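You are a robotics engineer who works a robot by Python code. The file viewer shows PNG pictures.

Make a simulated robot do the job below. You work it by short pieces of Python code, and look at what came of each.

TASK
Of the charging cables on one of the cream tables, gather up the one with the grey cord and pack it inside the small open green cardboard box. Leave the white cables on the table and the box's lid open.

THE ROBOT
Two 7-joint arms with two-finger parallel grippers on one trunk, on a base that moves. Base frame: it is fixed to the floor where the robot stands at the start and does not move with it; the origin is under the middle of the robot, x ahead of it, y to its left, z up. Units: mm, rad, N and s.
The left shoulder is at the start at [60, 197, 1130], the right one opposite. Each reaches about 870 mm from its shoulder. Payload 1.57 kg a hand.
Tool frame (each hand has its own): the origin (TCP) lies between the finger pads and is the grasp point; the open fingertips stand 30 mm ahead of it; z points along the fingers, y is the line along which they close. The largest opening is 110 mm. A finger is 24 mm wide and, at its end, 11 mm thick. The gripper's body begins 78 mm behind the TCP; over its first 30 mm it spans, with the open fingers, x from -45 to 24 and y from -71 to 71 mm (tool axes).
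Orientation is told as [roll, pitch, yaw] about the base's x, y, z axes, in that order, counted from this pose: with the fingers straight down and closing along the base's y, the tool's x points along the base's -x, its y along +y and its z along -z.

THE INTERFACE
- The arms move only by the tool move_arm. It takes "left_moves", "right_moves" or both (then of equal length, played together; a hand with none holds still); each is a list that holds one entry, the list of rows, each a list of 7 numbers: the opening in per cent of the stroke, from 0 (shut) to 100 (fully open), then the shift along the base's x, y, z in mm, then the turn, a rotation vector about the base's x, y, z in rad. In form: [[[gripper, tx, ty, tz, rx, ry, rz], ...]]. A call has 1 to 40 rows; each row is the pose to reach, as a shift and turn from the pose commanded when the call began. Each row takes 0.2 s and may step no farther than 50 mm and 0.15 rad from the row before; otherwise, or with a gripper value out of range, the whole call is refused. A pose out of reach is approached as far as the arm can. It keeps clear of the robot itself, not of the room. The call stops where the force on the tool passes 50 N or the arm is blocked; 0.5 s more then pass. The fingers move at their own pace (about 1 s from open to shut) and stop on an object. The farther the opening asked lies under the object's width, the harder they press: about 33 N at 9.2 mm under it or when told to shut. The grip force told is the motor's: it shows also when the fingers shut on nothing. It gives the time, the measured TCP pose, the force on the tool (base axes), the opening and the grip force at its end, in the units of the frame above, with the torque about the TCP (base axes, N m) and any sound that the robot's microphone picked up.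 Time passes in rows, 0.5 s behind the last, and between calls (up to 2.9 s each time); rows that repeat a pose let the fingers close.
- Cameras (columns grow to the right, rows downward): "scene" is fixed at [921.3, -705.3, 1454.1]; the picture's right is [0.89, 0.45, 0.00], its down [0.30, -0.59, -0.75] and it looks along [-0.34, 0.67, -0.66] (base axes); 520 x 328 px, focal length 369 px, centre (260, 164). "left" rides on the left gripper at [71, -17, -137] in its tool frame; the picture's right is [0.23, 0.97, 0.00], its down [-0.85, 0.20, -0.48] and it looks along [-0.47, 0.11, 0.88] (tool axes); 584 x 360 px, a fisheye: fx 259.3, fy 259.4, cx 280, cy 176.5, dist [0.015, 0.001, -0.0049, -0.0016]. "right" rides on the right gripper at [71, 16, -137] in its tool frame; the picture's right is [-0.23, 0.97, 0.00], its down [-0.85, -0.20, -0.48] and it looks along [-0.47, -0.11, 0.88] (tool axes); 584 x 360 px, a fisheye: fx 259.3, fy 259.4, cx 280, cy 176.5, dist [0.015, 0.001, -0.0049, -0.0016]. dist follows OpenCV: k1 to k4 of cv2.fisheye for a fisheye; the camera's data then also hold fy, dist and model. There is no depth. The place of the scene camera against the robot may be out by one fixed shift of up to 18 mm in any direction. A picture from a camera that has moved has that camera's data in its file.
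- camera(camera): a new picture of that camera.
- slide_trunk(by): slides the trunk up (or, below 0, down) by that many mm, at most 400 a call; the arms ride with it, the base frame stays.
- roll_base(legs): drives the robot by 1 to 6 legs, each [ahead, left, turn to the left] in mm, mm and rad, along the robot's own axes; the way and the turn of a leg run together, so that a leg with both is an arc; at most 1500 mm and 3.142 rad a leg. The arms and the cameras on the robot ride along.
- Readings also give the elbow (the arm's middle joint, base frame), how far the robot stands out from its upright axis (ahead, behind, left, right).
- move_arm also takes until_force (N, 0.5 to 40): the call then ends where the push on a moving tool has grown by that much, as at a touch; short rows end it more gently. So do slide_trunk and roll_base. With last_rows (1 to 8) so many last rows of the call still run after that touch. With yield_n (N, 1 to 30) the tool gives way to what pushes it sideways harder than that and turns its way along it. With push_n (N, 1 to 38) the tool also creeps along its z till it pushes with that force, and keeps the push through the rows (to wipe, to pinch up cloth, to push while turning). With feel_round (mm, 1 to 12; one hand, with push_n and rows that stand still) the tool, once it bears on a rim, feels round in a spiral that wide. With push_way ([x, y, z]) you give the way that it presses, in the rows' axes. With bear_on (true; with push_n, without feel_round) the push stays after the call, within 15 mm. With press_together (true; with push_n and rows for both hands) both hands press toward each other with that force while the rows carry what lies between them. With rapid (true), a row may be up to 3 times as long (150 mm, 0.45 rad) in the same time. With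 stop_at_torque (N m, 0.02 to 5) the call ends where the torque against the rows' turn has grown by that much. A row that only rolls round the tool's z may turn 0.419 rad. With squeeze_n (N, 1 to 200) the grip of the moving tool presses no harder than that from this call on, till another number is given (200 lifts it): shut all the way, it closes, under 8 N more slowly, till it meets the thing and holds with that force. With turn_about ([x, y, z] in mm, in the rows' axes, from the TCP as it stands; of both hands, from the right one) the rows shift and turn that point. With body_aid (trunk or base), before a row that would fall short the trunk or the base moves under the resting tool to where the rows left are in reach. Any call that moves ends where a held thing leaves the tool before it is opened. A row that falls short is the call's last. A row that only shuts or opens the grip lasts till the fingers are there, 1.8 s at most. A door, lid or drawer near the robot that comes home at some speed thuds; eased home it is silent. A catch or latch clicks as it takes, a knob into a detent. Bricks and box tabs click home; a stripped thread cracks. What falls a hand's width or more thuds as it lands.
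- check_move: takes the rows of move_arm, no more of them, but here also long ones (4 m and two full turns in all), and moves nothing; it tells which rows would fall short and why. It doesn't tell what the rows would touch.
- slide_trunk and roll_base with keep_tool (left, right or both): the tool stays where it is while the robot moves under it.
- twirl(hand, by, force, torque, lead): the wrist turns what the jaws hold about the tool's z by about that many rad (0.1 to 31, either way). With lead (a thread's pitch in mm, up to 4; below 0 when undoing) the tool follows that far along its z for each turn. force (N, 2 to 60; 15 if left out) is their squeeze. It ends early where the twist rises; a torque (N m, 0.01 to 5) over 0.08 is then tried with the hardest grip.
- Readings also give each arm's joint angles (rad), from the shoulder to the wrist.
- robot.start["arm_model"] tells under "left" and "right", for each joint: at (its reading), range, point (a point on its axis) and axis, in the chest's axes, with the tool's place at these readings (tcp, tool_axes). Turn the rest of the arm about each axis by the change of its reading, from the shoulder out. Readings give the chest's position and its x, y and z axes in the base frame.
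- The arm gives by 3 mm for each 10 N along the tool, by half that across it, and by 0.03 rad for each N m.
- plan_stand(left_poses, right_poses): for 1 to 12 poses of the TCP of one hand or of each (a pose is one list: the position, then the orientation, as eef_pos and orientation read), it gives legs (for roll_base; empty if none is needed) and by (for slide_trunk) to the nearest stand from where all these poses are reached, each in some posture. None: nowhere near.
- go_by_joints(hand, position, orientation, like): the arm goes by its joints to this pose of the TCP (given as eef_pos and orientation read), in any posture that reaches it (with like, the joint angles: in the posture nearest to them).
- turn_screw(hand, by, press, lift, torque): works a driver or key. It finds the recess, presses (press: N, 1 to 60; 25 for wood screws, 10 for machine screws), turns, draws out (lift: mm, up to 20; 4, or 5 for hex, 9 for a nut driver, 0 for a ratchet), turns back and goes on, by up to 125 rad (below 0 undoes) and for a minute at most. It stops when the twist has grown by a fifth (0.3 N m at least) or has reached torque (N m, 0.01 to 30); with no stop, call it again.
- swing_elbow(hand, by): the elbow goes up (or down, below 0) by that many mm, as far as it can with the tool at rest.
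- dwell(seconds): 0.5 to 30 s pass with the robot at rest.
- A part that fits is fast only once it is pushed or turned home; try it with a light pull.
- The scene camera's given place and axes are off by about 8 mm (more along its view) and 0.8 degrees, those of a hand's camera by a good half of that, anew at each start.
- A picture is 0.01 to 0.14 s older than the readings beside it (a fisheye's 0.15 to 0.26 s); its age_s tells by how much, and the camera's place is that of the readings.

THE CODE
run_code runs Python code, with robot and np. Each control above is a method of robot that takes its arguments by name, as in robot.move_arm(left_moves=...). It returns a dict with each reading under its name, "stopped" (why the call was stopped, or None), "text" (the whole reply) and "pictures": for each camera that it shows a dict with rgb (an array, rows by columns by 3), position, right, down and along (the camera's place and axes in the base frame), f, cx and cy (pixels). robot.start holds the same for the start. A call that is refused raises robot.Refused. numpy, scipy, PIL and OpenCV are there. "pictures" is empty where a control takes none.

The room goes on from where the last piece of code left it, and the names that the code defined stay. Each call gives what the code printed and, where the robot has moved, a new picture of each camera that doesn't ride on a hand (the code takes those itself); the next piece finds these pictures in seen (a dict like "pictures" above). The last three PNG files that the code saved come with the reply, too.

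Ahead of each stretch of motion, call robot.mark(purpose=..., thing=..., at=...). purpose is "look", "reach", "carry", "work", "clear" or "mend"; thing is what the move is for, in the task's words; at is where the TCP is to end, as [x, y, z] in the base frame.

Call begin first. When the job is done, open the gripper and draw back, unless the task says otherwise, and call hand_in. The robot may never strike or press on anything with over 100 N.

Request:
begin()

```text
The code runs in /workdir/runs/start0.
time_s: 0.0
left_eef_pos: [584.1, 83.9, 1121.9]
left_orientation: [0.002, 0.003, 0.0]
left_force: [0.6, -0.1, 0.3]
left_wrist_torque: [-0.02, -0.03, 0.0]
left_opening: 110.2
left_gripper_force: 0.0
left_joint angles: [-0.211, 0.681, 0.007, 0.951, -0.005, 1.508, 0.218]
left_elbow: [281.5, 149.5, 1347.9]
right_eef_pos: [397.0, -213.5, 1106.1]
right_orientation: [0.001, 0.002, -0.001]
right_force: [0.0, 0.4, -0.1]
right_wrist_torque: [0.0, 0.02, 0.01]
right_opening: 110.0
right_gripper_force: 0.0
right_joint angles: [-0.035, 0.002, -0.082, 1.974, 0.0, 1.164, -0.047]
right_elbow: [97.8, -196.5, 1441.2]
trunk travel left (down, up): [-625.0, 365.0]
robot x, y, heading: [1.0, -1.1, 0.003]
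stands out: [629.0, 289.0, 276.0, 284.0]
chest position: [2.6, -0.1, 1129.1]
chest axes: [[1.0, 0.0, -0.0022], [0.0, 1.0, 0.0005], [0.0022, -0.0005, 1.0]]
at 0 s; pictures: scene
```

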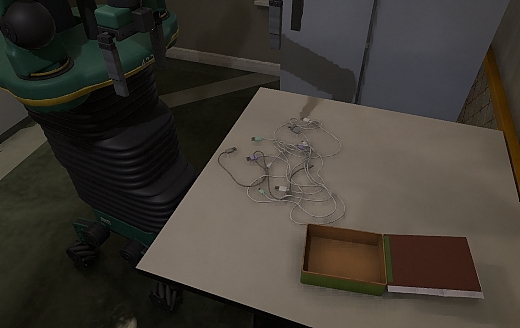

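```python
from PIL import Image
import cv2
print(robot.start.keys())
def save(p,name,scale=2,crop=None):
    im=Image.fromarray(p['rgb'])
    if crop: im=im.crop(crop)
    im=im.resize((int(im.width*scale),int(im.height*scale)),Image.LANCZOS); im.save(name)
P={}
for c in ['scene','left','right']:
    r=robot.camera(camera=c); P[c]=r['pictures'][c]
    print({k:v for k,v in P[c].items() if k!='rgb'})
save(P['scene'],'s.png',6,(200,90,370,240))
save(P['left'],'l.png',2);save(P['right'],'r.png',2)
print(robot.start['arm_model'])
```

```text
dict_keys(['stopped', 'text', 'time_s', 'left_eef_pos', 'left_orientation', 'left_force', 'left_wrist_torque', 'left_opening', 'left_gripper_force', 'left_joint angles', 'left_elbow', 'right_eef_pos', 'right_orientation', 'right_force', 'right_wrist_torque', 'right_opening', 'right_gripper_force', 'right_joint angles', 'right_elbow', 'trunk travel left (down, up)', 'robot x, y, heading', 'stands out', 'chest position', 'chest axes', 'pictures', 'arm_model'])
{'position': array([ 921.3, -705.3, 1454.1]), 'right': array([0.8919, 0.4522, 0.    ]), 'down': array([ 0.2993, -0.5903, -0.7496]), 'along': array([-0.339 ,  0.6686, -0.6619]), 'f': 369.4, 'cx': 260.0, 'cy': 164.0, 'age_s': 0.087}
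{'position': array([ 514.8,   66.5, 1257.4]), 'right': array([-2.273e-01,  9.738e-01,  4.000e-04]), 'down': array([0.8557, 0.1995, 0.4773]), 'along': array([ 0.4648,  0.1088, -0.8788]), 'f': 259.3, 'cx': 280.0, 'cy': 176.5, 'fy': 259.4, 'dist': array([ 0.015 ,  0.001 , -0.0049, -0.0016]), 'model': 'fisheye', 'age_s': 0.187}
{'position': array([ 324.2, -195.4, 1243.3]), 'right': array([ 0.228 ,  0.9736, -0.0016]), 'down': array([ 0.8556, -0.1996,  0.4777]), 'along': array([ 0.4647, -0.1103, -0.8785]), 'f': 259.3, 'cx': 280.0, 'cy': 176.5, 'fy': 259.4, 'dist': array([ 0.015 ,  0.001 , -0.0049, -0.0016]), 'model': 'fisheye', 'age_s': 0.203}
{'left': {'at': [-0.21118, 0.67998, 0.00768, 0.95208, -0.00506, 1.50831, 0.21764], 'range': [[-2.25147, 2.25147], [-0.31416, 2.70526], [-2.56563, 2.56563], [0.03491, 2.56563], [-2.86234, 2.86234], [-2.00713, 2.00713], [-3.00197, 3.00197]], 'point': [[57.7, 197.7, -99.0], [57.5, 197.7, 1.0], [114.7, 185.5, 73.6], [274.9, 150.8, 220.7], [373.5, 129.2, 250.3], [578.6, 83.9, 237.9], [578.8, 83.8, 167.9]], 'axis': [[-0.0022, 0.0005, 1.0], [0.2097, 0.9778, 0.0], [-0.613, 0.1315, -0.779], [0.2156, 0.9765, -0.0048], [-0.9747, 0.2155, 0.0589], [0.2158, 0.9764, 0.0003], [-0.0035, 0.0005, 1.0]], 'slides': [False, False, False, False, False, False, False], 'tcp': [579.4, 83.7, -5.1], 'tool_axes': [[-1.0, 0.0, -0.0035], [0.0, 1.0, -0.0005], [0.0035, -0.0005, -1.0]]}, 'right': {'at': [-0.03456, 0.00175, -0.08151, 1.97379, 0.00017, 1.16501, -0.04695], 'range': [[-2.25147, 2.25147], [-0.31416, 2.70526], [-2.56563, 2.56563], [0.03491, 2.56563], [-2.86234, 2.86234], [-2.00713, 2.00713], [-3.00197, 3.00197]], 'point': [[57.7, -196.7, -98.8], [57.5, -196.7, 1.2], [57.5, -196.6, 94.4], [92.8, -198.2, 311.8], [197.7, -203.1, 305.7], [391.1, -212.2, 223.3], [391.3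, -212.3, 153.3]], 'axis': [[0.0022, -0.0005, -1.0], [-0.0345, 0.9994, -0.0005], [-0.0005, 0.0005, 1.0], [0.0469, 0.9989, -0.0005], [0.9191, -0.0433, -0.3917], [0.047, 0.9989, -0.0003], [0.0033, -0.0005, -1.0]], 'slides': [False, False, False, False, False, False, False], 'tcp': [391.9, -212.3, -19.7], 'tool_axes': [[-1.0, 0.0001, -0.0033], [0.0001, 1.0, -0.0005], [0.0033, -0.0005, -1.0]]}}
at 0 s; pictures: s.png, l.png, r.png
```

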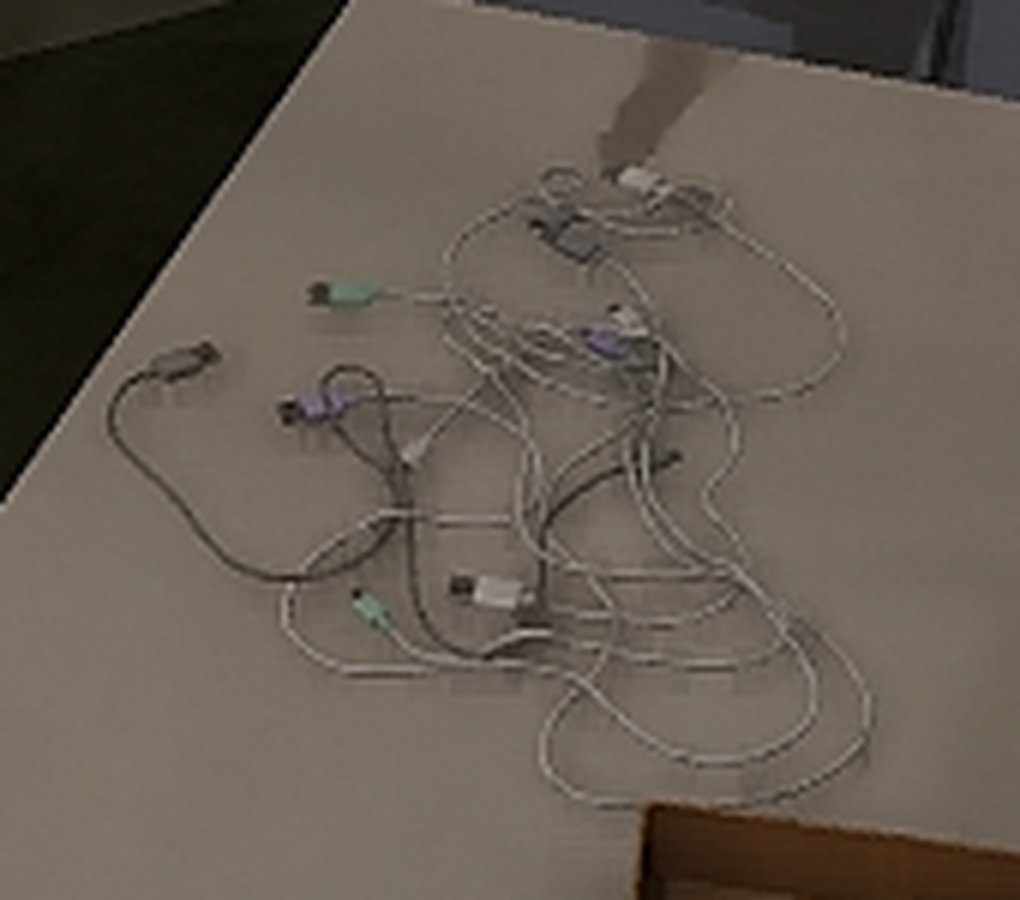

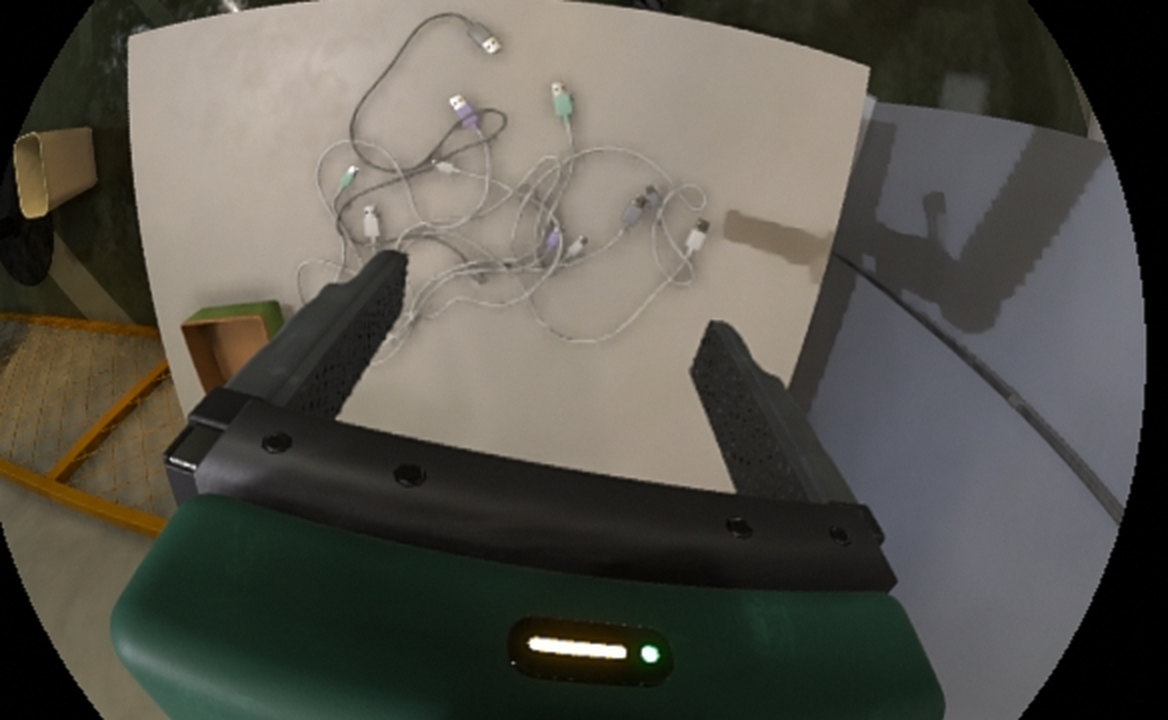

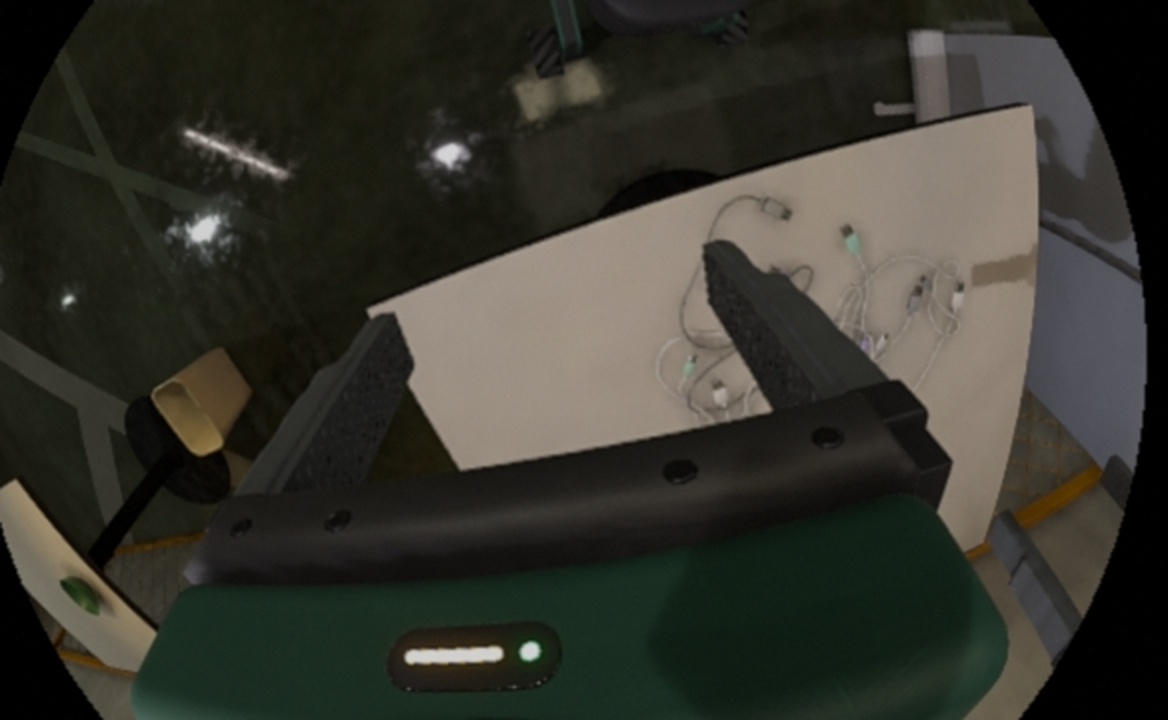

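```python
def ray(p,u,v):
    if p.get('model')=='fisheye':
        K=np.array([[p['f'],0,p['cx']],[0,p['fy'],p['cy']],[0,0,1.]])
        x,y=cv2.fisheye.undistortPoints(np.array([[[u,v]]],float),K,np.array(p['dist'],float))[0,0]
    else:
        x=(u-p['cx'])/p['f'];y=(v-p['cy'])/p['f']
    d=np.array(p['along'])+x*np.array(p['right'])+y*np.array(p['down'])
    return np.array(p['position'],float),d/np.linalg.norm(d)
def onz(p,u,v,z):
    o,d=ray(p,u,v);return o+d*(z-o[2])/d[2]
def tri(*obs):
    A=np.zeros((3,3));b=np.zeros(3);R=[]
    for p,u,v in obs:
        o,d=ray(p,u,v);M=np.eye(3)-np.outer(d,d);A+=M;b+=M@o;R.append((o,M))
    x=np.linalg.solve(A,b);return x.round(1),[round(np.linalg.norm(M@(x-o)),1) for o,M in R]
def proj(p,X):
    X=np.atleast_2d(np.array(X,float))-p['position']
    x=X@p['right'];y=X@p['down'];z=X@p['along']
    if p.get('model')=='fisheye':
        r=np.hypot(x,y);th=np.arctan2(r,z);k=p['dist']
        td=th*(1+k[0]*th**2+k[1]*th**4+k[2]*th**6+k[3]*th**8)
        return np.stack([p['cx']+p['f']*td*x/(r+1e-9),p['cy']+p['fy']*td*y/(r+1e-9)],1)
    return np.stack([p['cx']+p['f']*x/z,p['cy']+p['f']*y/z],1)
def avgpic(c,n=8):
    ps=[robot.camera(camera=c)['pictures'][c] for _ in range(n)]
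    p=dict(ps[-1]);p['rgb']=np.mean([q['rgb'].astype(float) for q in ps],0).round().astype(np.uint8);return p
P={c:avgpic(c) for c in P}
S,L,R=P['scene'],P['left'],P['right']
print('grey plug',tri((S,200+178/6,90+362/6),(L,240,17),(R,385.5,103.5)))
print('green plug',tri((S,200+352/6,90+293/6),(L,281.5,52),(R,425.5,121.5)))
print('white plug',tri((S,200+497/6,90+592/6),(L,186,113),(R,360,199)))
print('white plug far',tri((S,200+641/6,90+180/6),(L,347.5,120.5),(R,479,149.5)))
print('corner near left',tri((S,260,87.5),(L,435,33.5),(R,515.5,52.5)))
print('corner near right',tri((S,136,267),(L,64,18.5),(R,184,155)))
save(L,'l.png',6,(140,0,370,190))
save(R,'r.png',6,(310,80,510,230))
save(S,'s.png',3)
```

```text
grey plug (array([470. , -15.2, 775.5]), [np.float64(6.4), np.float64(5.0), np.float64(8.7)])
green plug (array([520. ,  71.6, 776.2]), [np.float64(5.3), np.float64(3.3), np.float64(6.7)])
white plug (array([670.8, -87.8, 777.9]), [np.float64(5.0), np.float64(2.2), np.float64(6.7)])
white plug far (array([613.5, 227.3, 778.3]), [np.float64(4.3), np.float64(4.5), np.float64(6.0)])
corner near left (array([384.1, 353.7, 771. ]), [np.float64(4.0), np.float64(4.8), np.float64(4.5)])
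corner near right (array([ 486.1, -433. ,  770.9]), [np.float64(3.8), np.float64(6.4), np.float64(8.1)])
at 0 s; pictures: l.png, r.png, s.png
```

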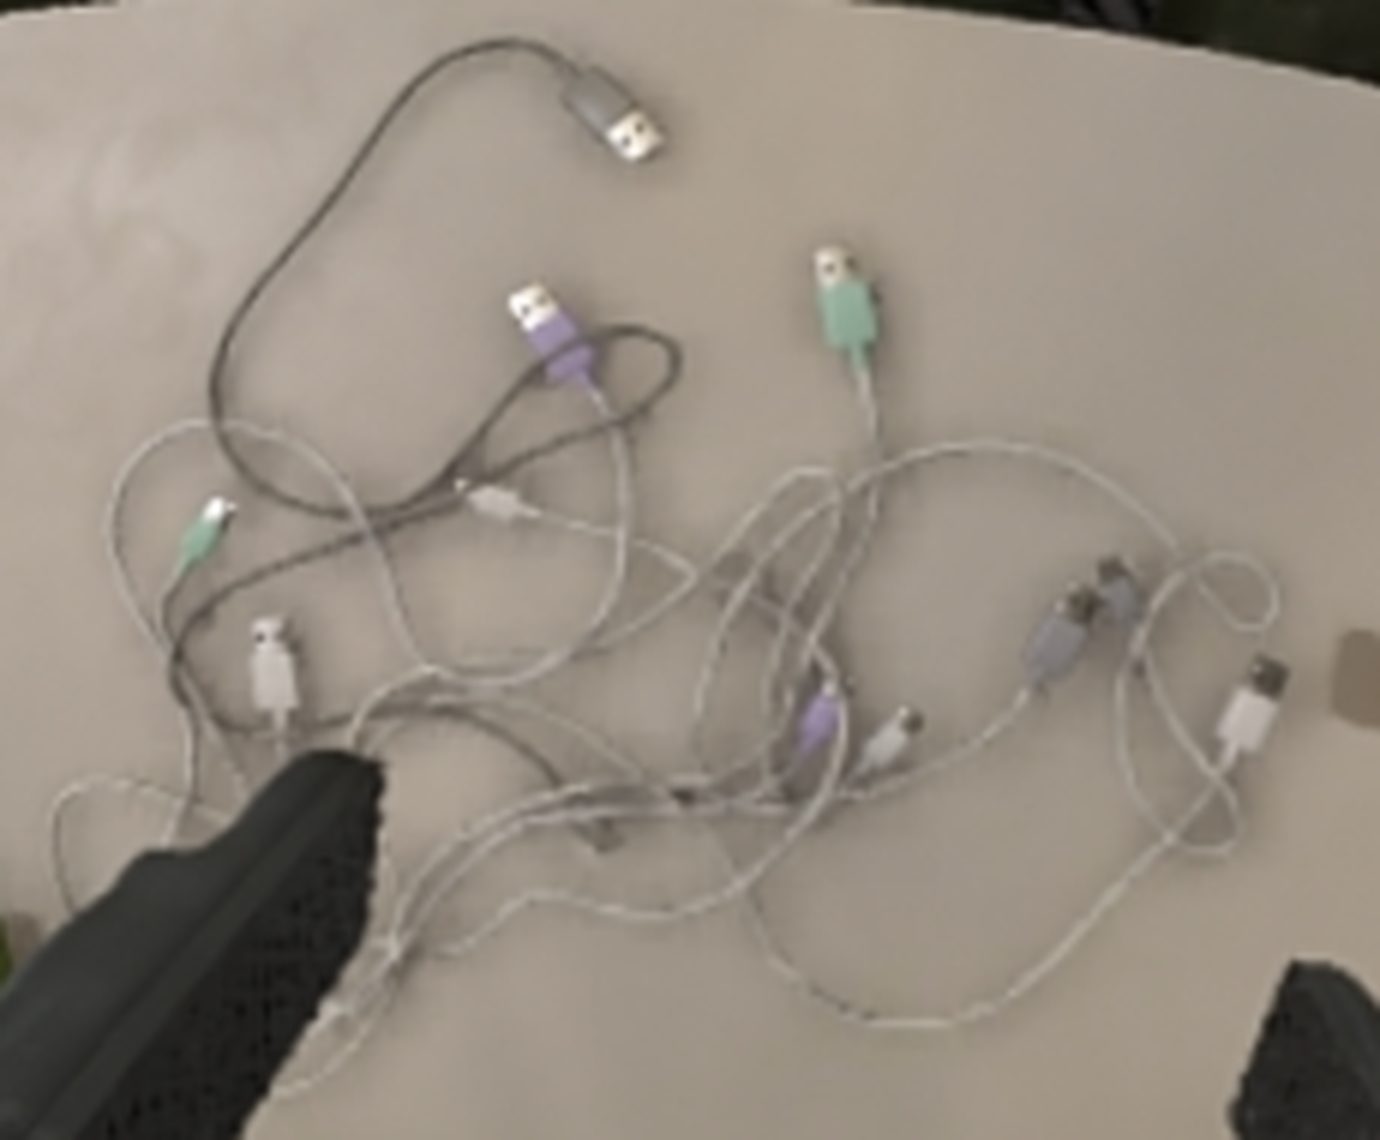

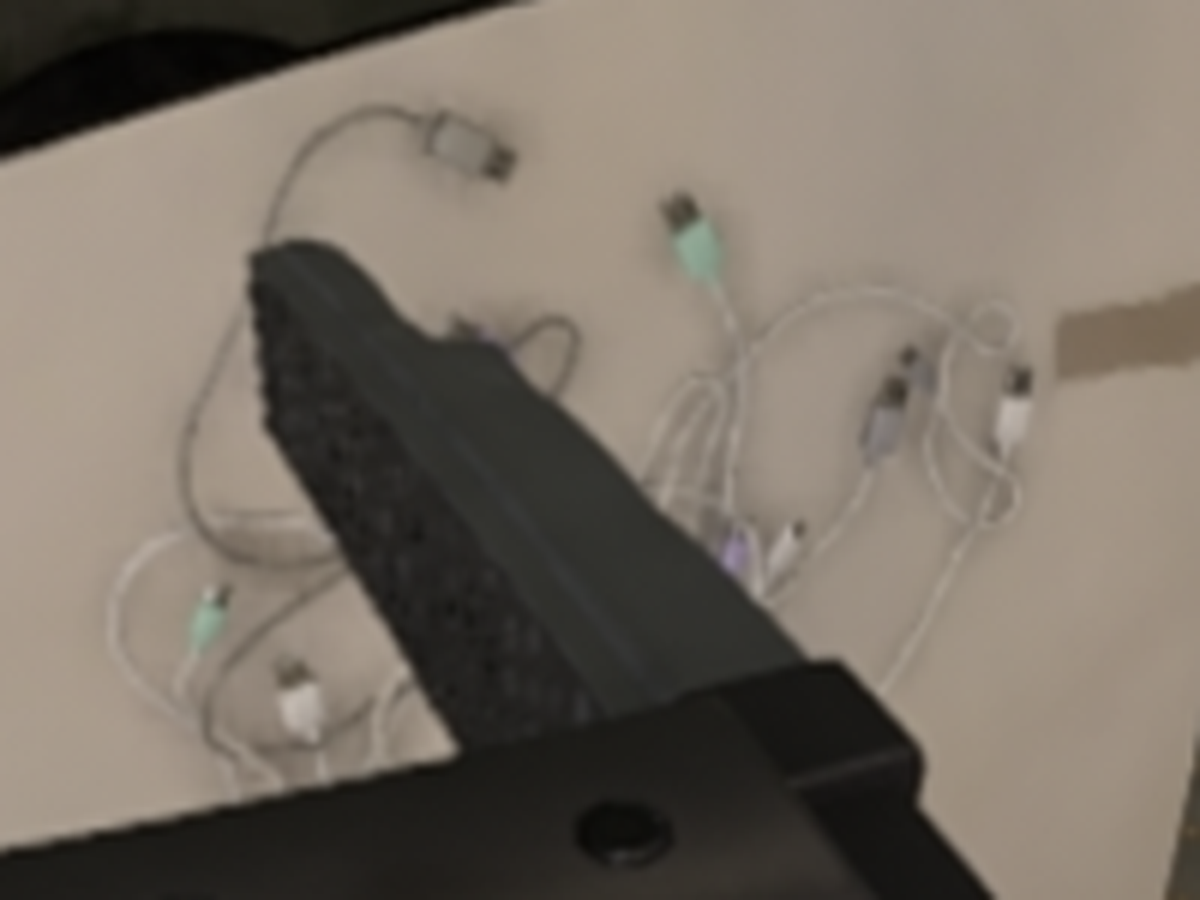

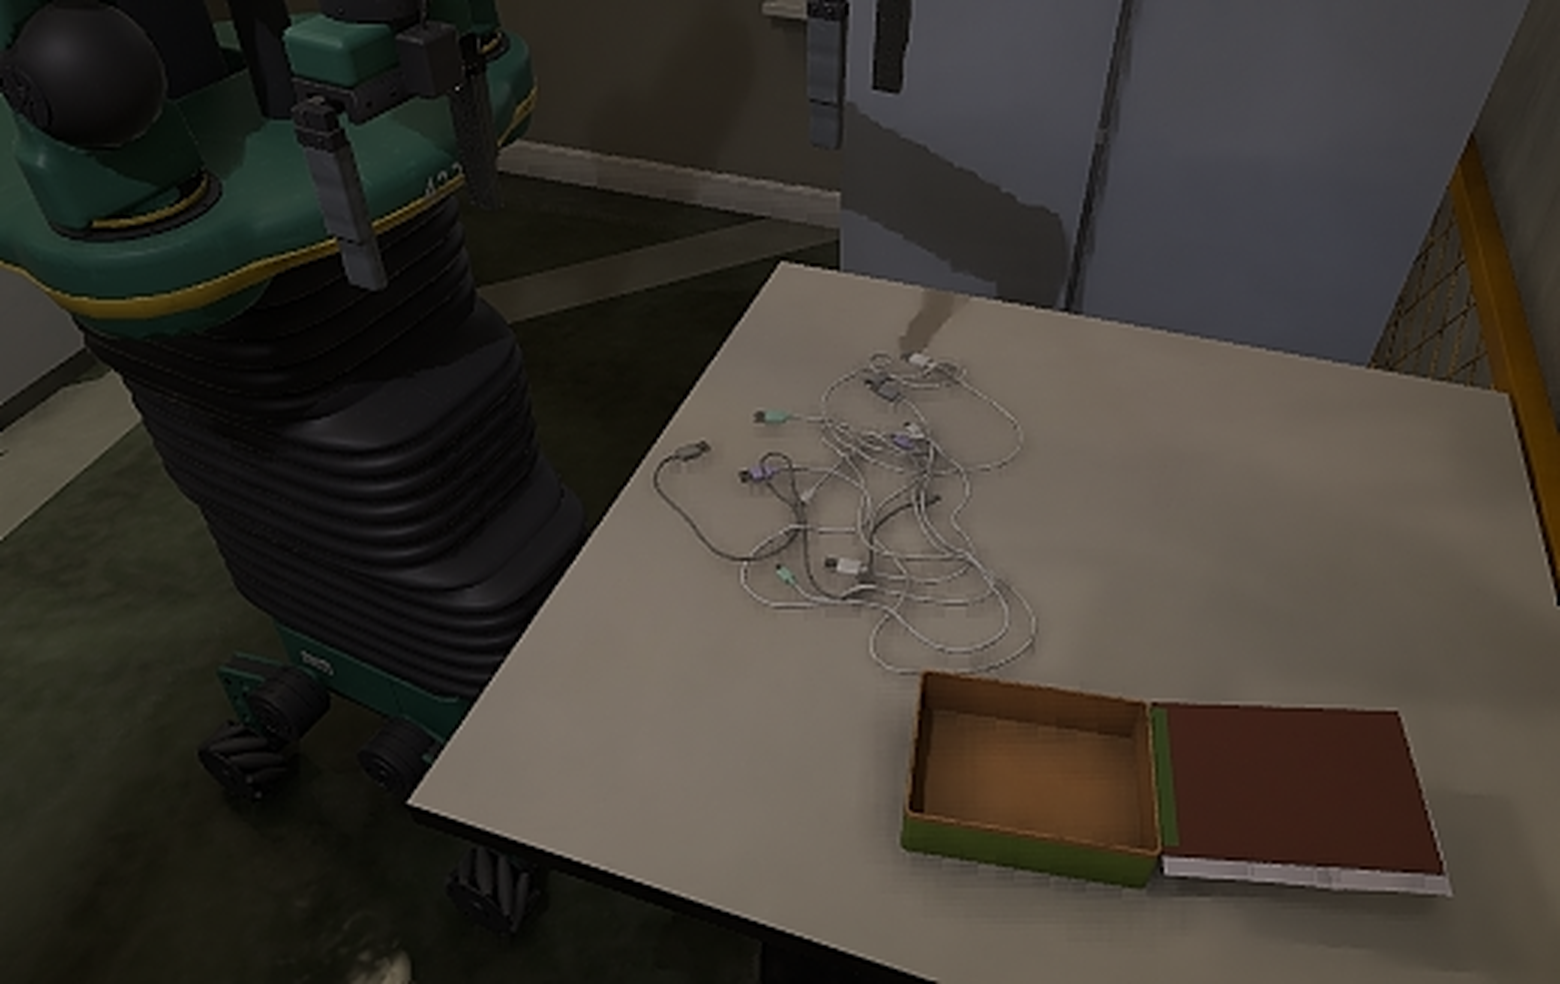

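```python
def top(p,z,xr,yr,s=2.5,name=None,grid=True,gain=1.0):
    # image: up = +x, left = +y
    xs=np.arange(xr[1],xr[0],-1/s);ys=np.arange(yr[1],yr[0],-1/s)
    X,Y=np.meshgrid(xs,ys,indexing='ij')
    uv=proj(p,np.stack([X.ravel(),Y.ravel(),np.full(X.size,z)],1)).astype(np.float32)
    im=cv2.remap(p['rgb'],uv[:,0].reshape(X.shape),uv[:,1].reshape(X.shape),cv2.INTER_CUBIC)
    im=np.clip(im*gain,0,255).astype(np.uint8)
    if grid:
        for x in range(int(np.ceil(xr[0]/50)*50),int(xr[1]),50):
            r=int((xr[1]-x)*s);cv2.putText(im,str(x),(2,r),0,0.45,(255,255,0),1)
            for y in range(int(np.ceil(yr[0]/50)*50),int(yr[1]),50):
                c=int((yr[1]-y)*s);cv2.drawMarker(im,(c,r),(255,255,0),0,7,1)
        for y in range(int(np.ceil(yr[0]/50)*50),int(yr[1]),50):
            c=int((yr[1]-y)*s);cv2.putText(im,str(y),(c-12,12),0,0.45,(255,255,0),1)
    if name: Image.fromarray(im).save(name)
    return im
top(L,774,(420,860),(-240,260),2.6,'l.png')
top(S,774,(420,860),(-240,260),2.6,'s.png',gain=1.5)
for n,(u,v) in dict(fl=(922,672),fr=(1150,703),nr=(1160,853),nl=(905,813)).items():
    print(n,[onz(S,u/3-.33,v/3-.33,z).round(0) for z in (810,820,830)])
for n,(u,v) in dict(nr=(1144,886),nl=(902,849)).items():
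    print(n,[onz(S,u/3-.33,v/3-.33,z).round(0) for z in (770,)])
print(tri((S,922/3,672/3),(L,132,157.5)),tri((S,905/3,813/3),(L,91,162.5)))
save(S,'b.png',6,(290,210,490,310))
```

```text
fl [array([ 776., -186.,  810.]), array([ 778., -194.,  820.]), array([ 780., -203.,  830.])]
fr [array([ 933., -139.,  810.]), array([ 933., -147.,  820.]), array([ 933., -156.,  830.])]
nr [array([ 966., -256.,  810.]), array([ 966., -263.,  820.]), array([ 965., -270.,  830.])]
nl [array([ 809., -303.,  810.]), array([ 811., -309.,  820.]), array([ 813., -315.,  830.])]
nr [array([ 965., -257.,  770.])]
nl [array([ 811., -305.,  770.])]
(array([ 776.7, -189.9,  813.1]), [np.float64(0.7), np.float64(0.7)]) (array([ 811.2, -306. ,  814.6]), [np.float64(0.3), np.float64(0.3)])
at 0 s; pictures: l.png, s.png, b.png
```

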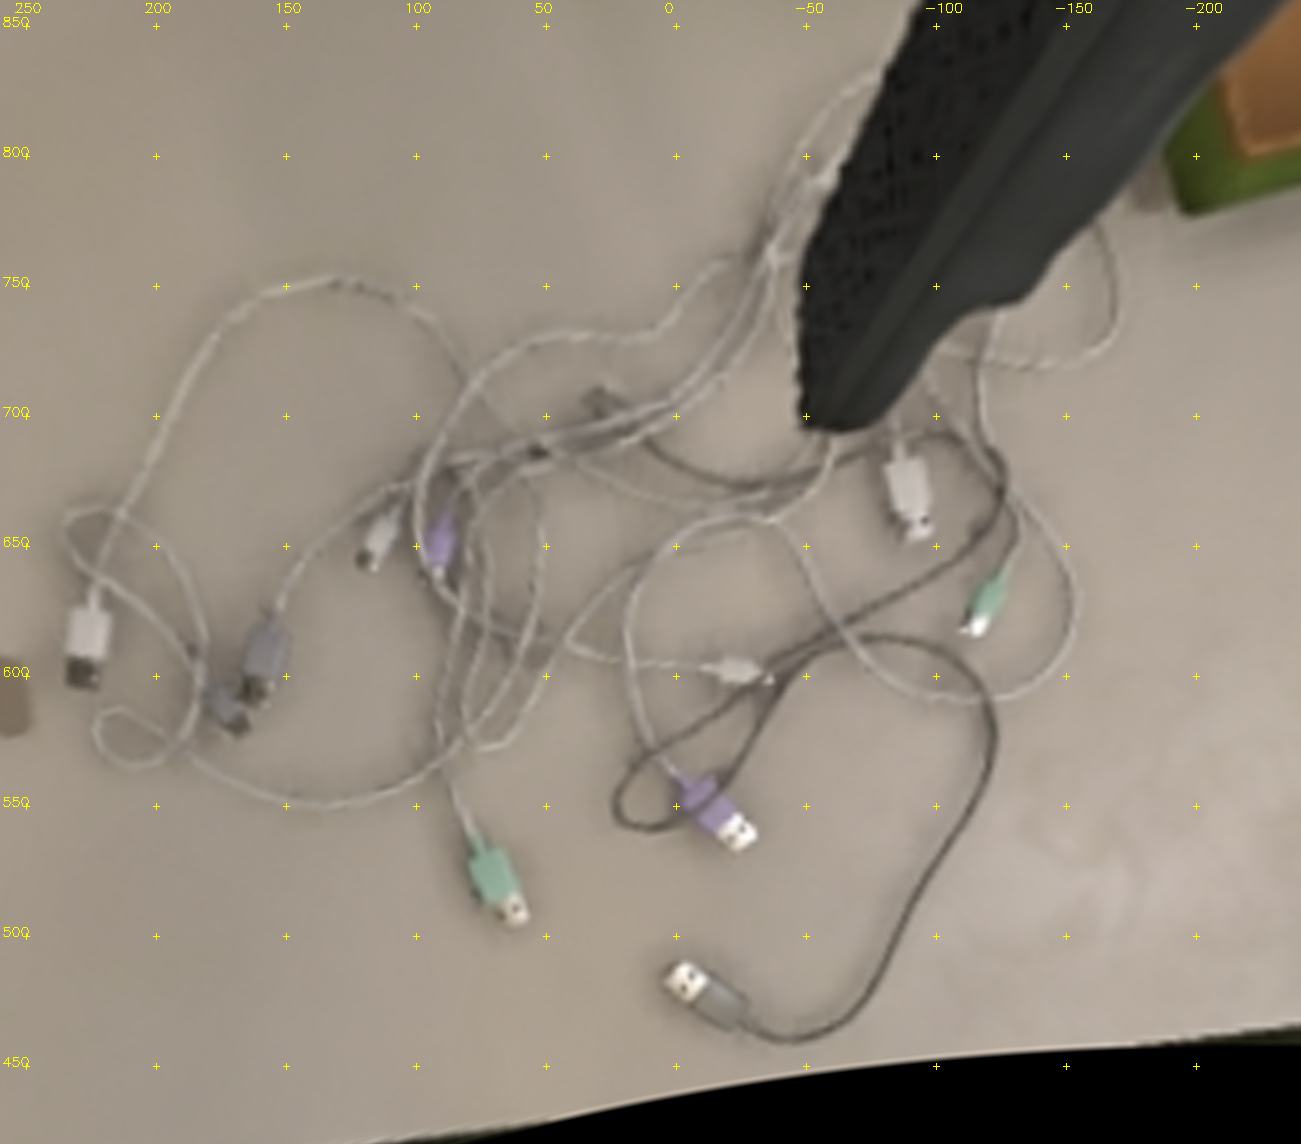

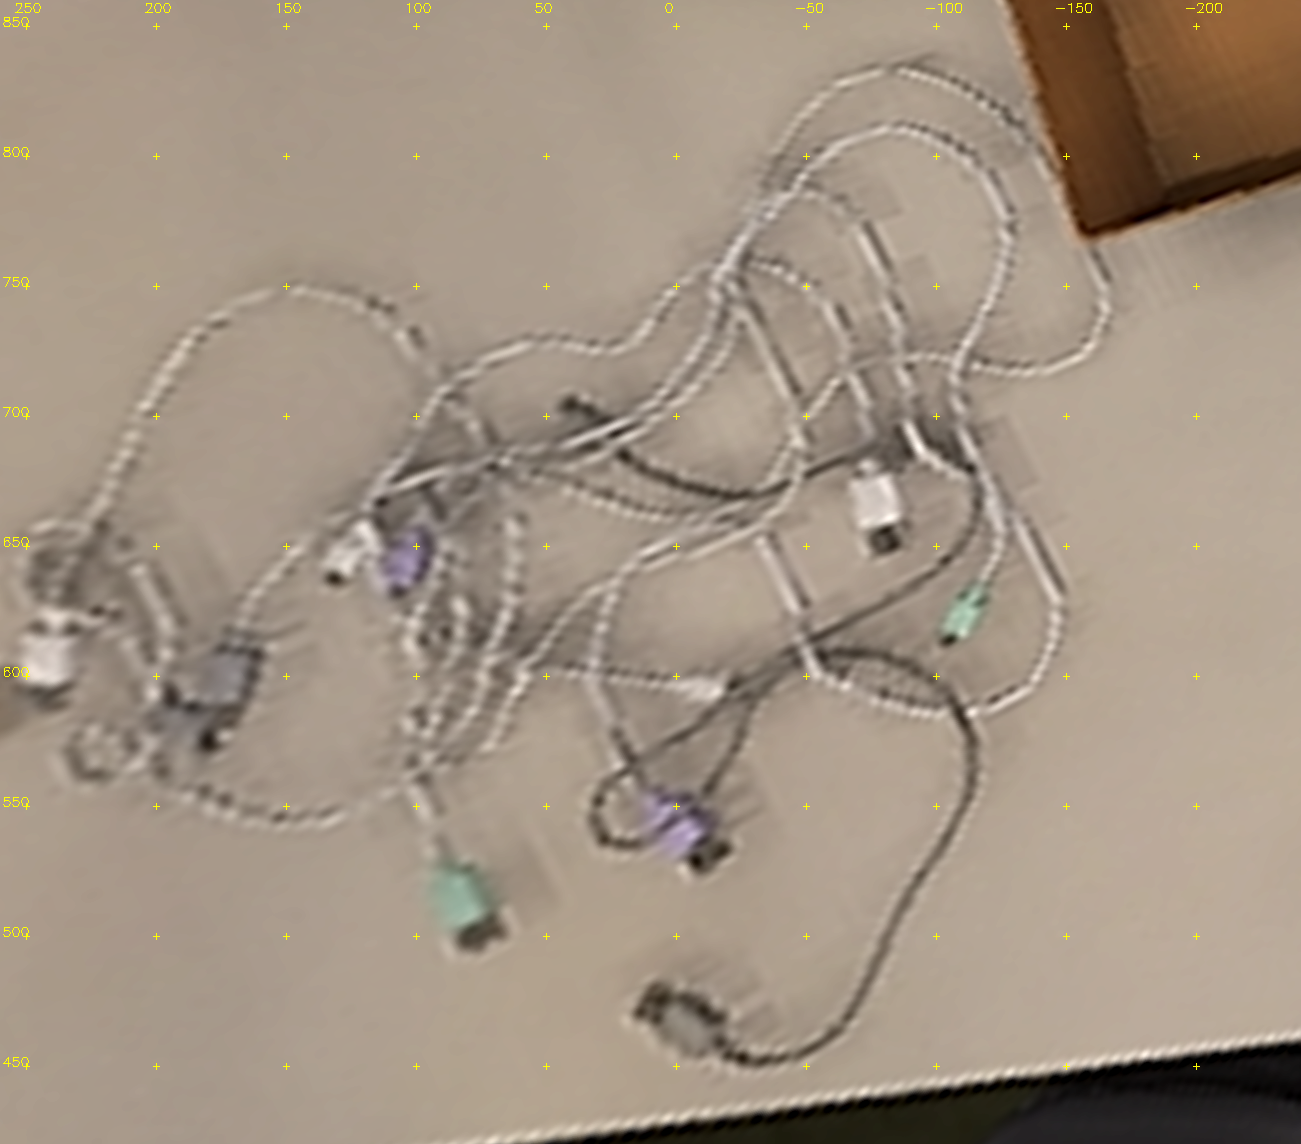

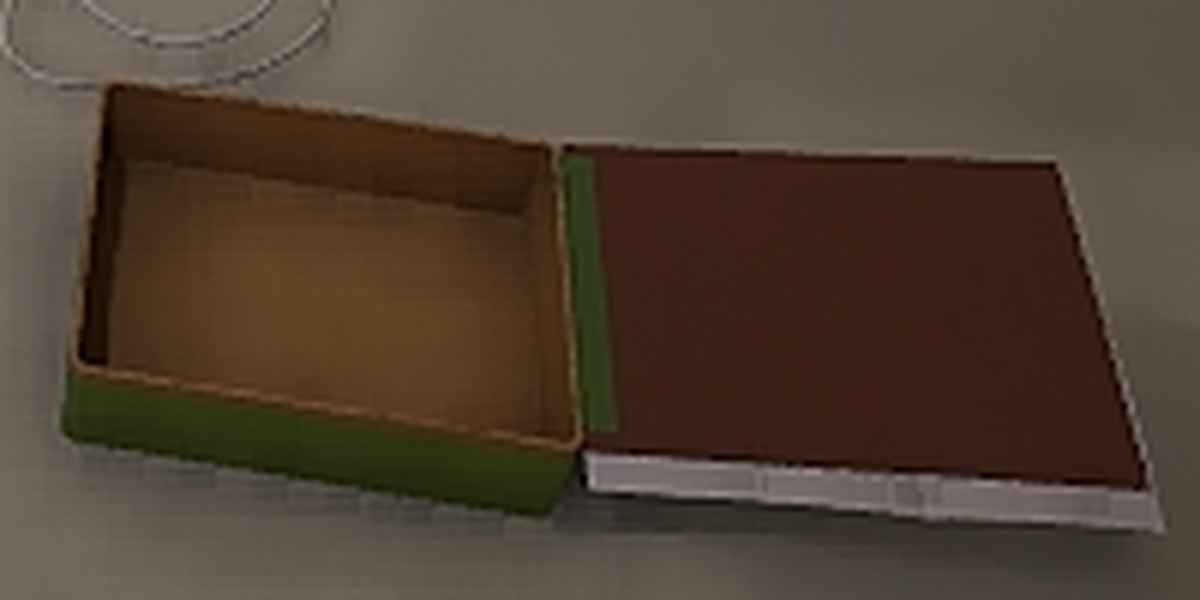

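```python
from scipy.spatial.transform import Rotation as Rot
for poses in ([[475,-15,803,0,0,0.98],[871,-224,830,0,0,0.29]],
              [[475,-15,803,0,0,0.98],[900,-224,830,0,-0.5,0.29]],
              [[475,-15,803,0,0,0.98],[900,-224,830,0,-0.7,0.29],[871,-224,1580,0,-1.57,0]],
              [[475,-15,803,0,0,0.98]]):
    try:
        r=robot.plan_stand(right_poses=poses);print(r['text'])
    except Exception as e: print(e)
for uv in [(90,245),(165,295)]: print(onz(S,*uv,60))
print(onz(R,270/1,25,60),onz(R,365,12,60))
for z in (500,600,700,770): print(z,onz(R,335,17,z),onz(S,197,175,z),onz(S,170,115,z))
print(onz(R,335,85,20))
im=np.clip(S['rgb']*2.5,0,255).astype(np.uint8)
Image.fromarray(im).crop((0,0,280,328)).resize((840,984),Image.LANCZOS).save('s.png')
```

```text
legs: [[225.0, -150.0, 0.0], [0.0, 0.0, 0.524]]
by: 0.0
legs: [[225.0, -75.0, 0.0]]
by: -100.0
legs: [[225.0, 0.0, 0.0], [0.0, 0.0, 0.262]]
by: 100.0
legs: []
by: 0.0
[-232.47252728 -146.7320904    60.        ]
[ 226.70268814 -189.92128158   60.        ]
[ 217.539334   -216.61357508   60.        ] [231.56969794 209.309238    60.        ]
500 [269.57041814 -29.80172481 500.        ] [248.90780729  94.96516426 500.        ] [-89.6846684 374.7674628 500.       ]
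600 [276.92001882 -52.08051873 600.        ] [319.381782  11.088719 600.      ] [ 16.27746014 261.56471017 600.        ]
700 [284.2696195  -74.35931265 700.        ] [389.85575671 -72.78772627 700.        ] [122.23958868 148.36195755 700.        ]
770 [289.41433998 -89.95446839 770.        ] [ 439.18753901 -131.50123795  770.        ] [196.41307866  69.12003071 770.        ]
[551.79600968  15.86929875  20.        ]
at 0 s; pictures: scene, s.png
```

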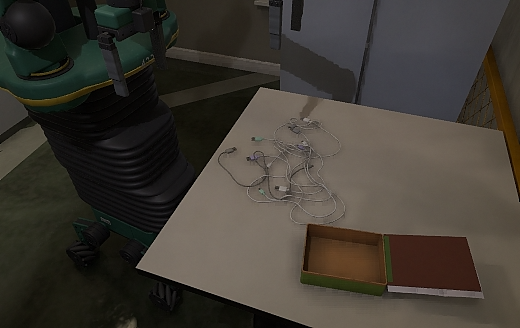

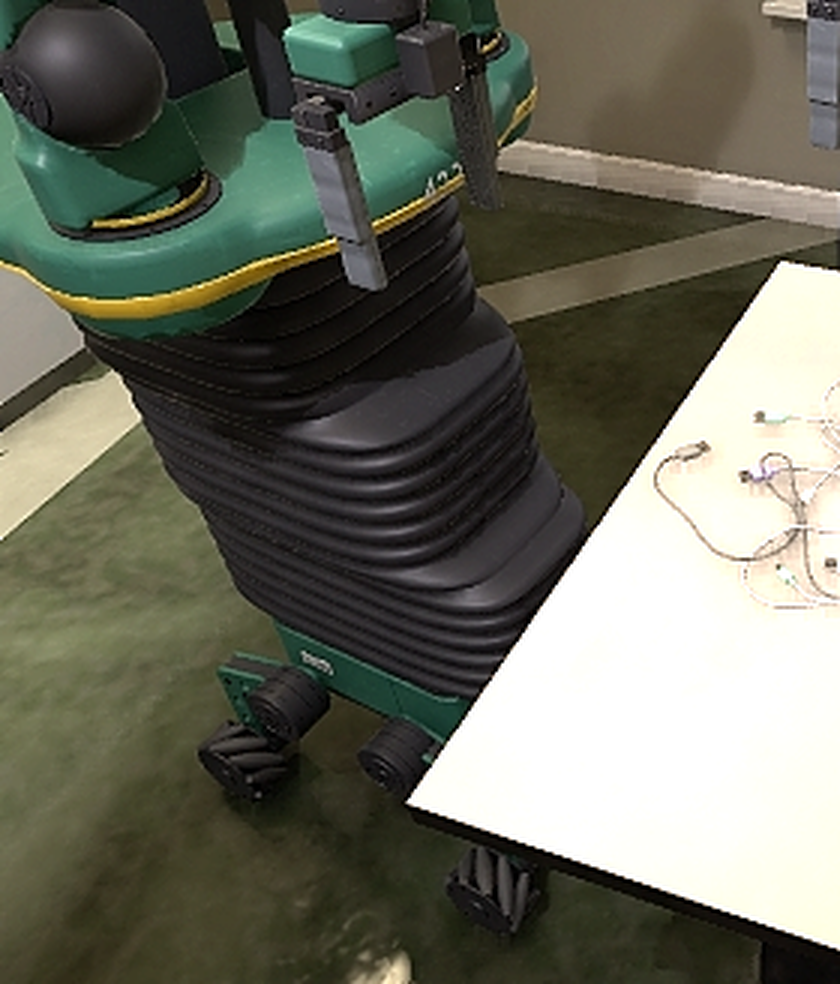

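```python
def E(o): return Rot.from_euler('xyz',o)
st=robot.start
def rows_for(poses,cur_p,cur_R):
    return [[float(g),*map(float,np.array(p)-cur_p),*map(float,(Rr*cur_R.inv()).as_rotvec())] for g,p,Rr in poses]
def test_stand(bx,by,h,poses):
    Rz=Rot.from_euler('z',-h)
    pp=[(50,Rz.apply(np.array(p[:3])-[bx,by,0]),Rz*E(p[3:])) for p in poses]
    r=robot.check_move(right_moves=[rows_for(pp,np.array(st['right_eef_pos']),E(st['right_orientation']))])
    print(bx,by,h,r['text'])
poses=[[560,-60,930,0,0,0.7],[475,-15,860,0,0,0.98],[475,-15,803,0,0,0.98],[490,-60,850,0,0,0.98],[560,-350,900,0,0,0.3],[600,-550,1100,0,-0.6,0],[650,-500,1450,0,-1.3,0],[700,-350,1620,0,-1.57,0],
       [871,-224,1620,0,-1.57,0.1],[900,-224,1400,0,-1.4,0.1],[900,-224,1200,0,-1.2,0.1],[900,-224,1000,0,-0.9,0.2],[910,-224,830,0,-0.3,0.29],[880,-224,815,0,0,0.29]]
test_stand(160,-100,0.3,poses)
test_stand(170,-80,0.35,poses)
```

```text
160 -100 0.3 right hand would fall short: row 8 (row 8: the arm would meet the robot's body; short by 174.0 mm and 0.192 rad; another posture of the arm reaches the last pose; with body_aid the robot looks for a place from which the rows are in reach)
170 -80 0.35 right hand would fall short: row 5, 8 (row 5: joint 4 at its end (1 is at the shoulder); short by 239.0 mm and 0.541 rad; another posture of the arm reaches the last pose; with body_aid the robot looks for a place from which the rows are in reach)
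at 0 s; pictures: scene
```

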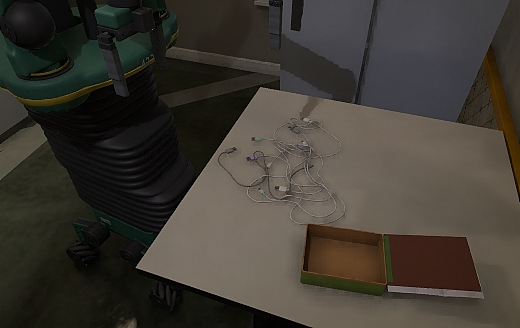

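```python
poses=[[540,-60,930,0,0,0.7],[475,-15,860,0,0,0.98],[475,-15,803,0,0,0.98],[490,-60,850,0,0,0.98],[560,-300,880,0,0,0.7],[640,-520,1000,0,-0.3,0.3],[700,-620,1270,0,-0.9,0.0],[750,-450,1500,0,-1.3,0],[790,-320,1600,0,-1.45,0],
       [871,-224,1650,0,-1.57,0.1],[900,-224,1400,0,-1.2,0.1],[900,-224,1200,0,-0.9,0.1],[900,-224,1000,0,-0.6,0.2],[910,-224,830,0,-0.3,0.29],[880,-224,815,0,-0.1,0.29]]
test_stand(160,-100,0.3,poses)
test_stand(155,-60,0.15,poses)
test_stand(160,-80,0.2,poses)
```

```text
160 -100 0.3 right hand would fall short: row 10 (row 10: the arm is stretched; short by 10.0 mm and 0.017 rad; another posture of the arm reaches the last pose; with body_aid the robot looks for a place from which the rows are in reach)
155 -60 0.15 right hand would fall short: row 10, 11 (row 10: the arm is stretched; short by 51.0 mm and 0.052 rad; another posture of the arm reaches the last pose; with body_aid the robot looks for a place from which the rows are in reach)
160 -80 0.2 right hand would fall short: row 10 (row 10: the arm is stretched; short by 32.0 mm and 0.035 rad; another posture of the arm reaches the last pose; with body_aid the robot looks for a place from which the rows are in reach)
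at 0 s; pictures: scene
```

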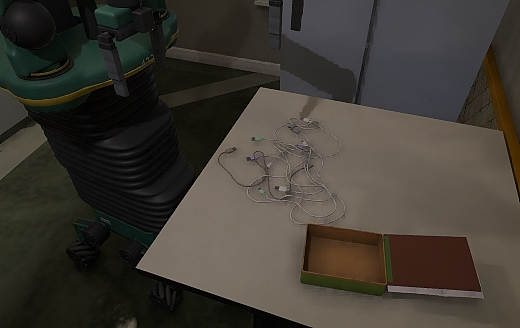

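```python
def brief(r,h='right'):
    print('t',r.get('time_s'),'stop',r['stopped'],{k[len(h)+1:]:r[k] for k in r if k.startswith(h+'_')}, r.get('sound'))
robot.mark(purpose='reach',thing='charging cable with the grey cord',at=[602,-186,1106])
r=robot.roll_base(legs=[[144,-123,0.3]]);print(r['text']);st=r
S0,L0,R0=S,L,R
S,L,R=[avgpic(c,4) for c in ('scene','left','right')]
save(L,'l.png',2);save(R,'r.png',2)
top(R,774,(420,860),(-240,260),2.6,'t.png')
```

```text
time_s: 2.2
left_eef_pos: [697.6, 152.1, 1120.1]
left_orientation: [0.002, 0.001, 0.3]
left_force: [0.8, -0.3, 1.1]
left_wrist_torque: [0.01, -0.03, -0.01]
left_opening: 110.2
left_gripper_force: 0.0
left_joint angles: [-0.211, 0.681, 0.007, 0.951, -0.005, 1.51, 0.218]
left_elbow: [386.1, 125.4, 1350.2]
right_eef_pos: [605.2, -188.2, 1107.4]
right_orientation: [0.002, 0.002, 0.3]
right_force: [-0.1, -0.3, 0.4]
right_wrist_torque: [0.05, -0.01, -0.01]
right_opening: 110.0
right_gripper_force: 0.1
right_joint angles: [-0.033, 0.002, -0.082, 1.972, 0.002, 1.168, -0.049]
right_elbow: [317.8, -264.3, 1440.2]
trunk travel left (down, up): [-625.0, 365.0]
robot x, y, heading: [167.6, -99.7, 0.301]
stands out: [629.0, 329.0, 306.0, 309.0]
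chest position: [165.9, -100.1, 1128.6]
chest axes: [[0.9551, 0.2963, -0.0017], [-0.2963, 0.9551, 0.0006], [0.0018, -0.0001, 1.0]]
at 2 s; pictures: scene, l.png, r.png, t.png
```

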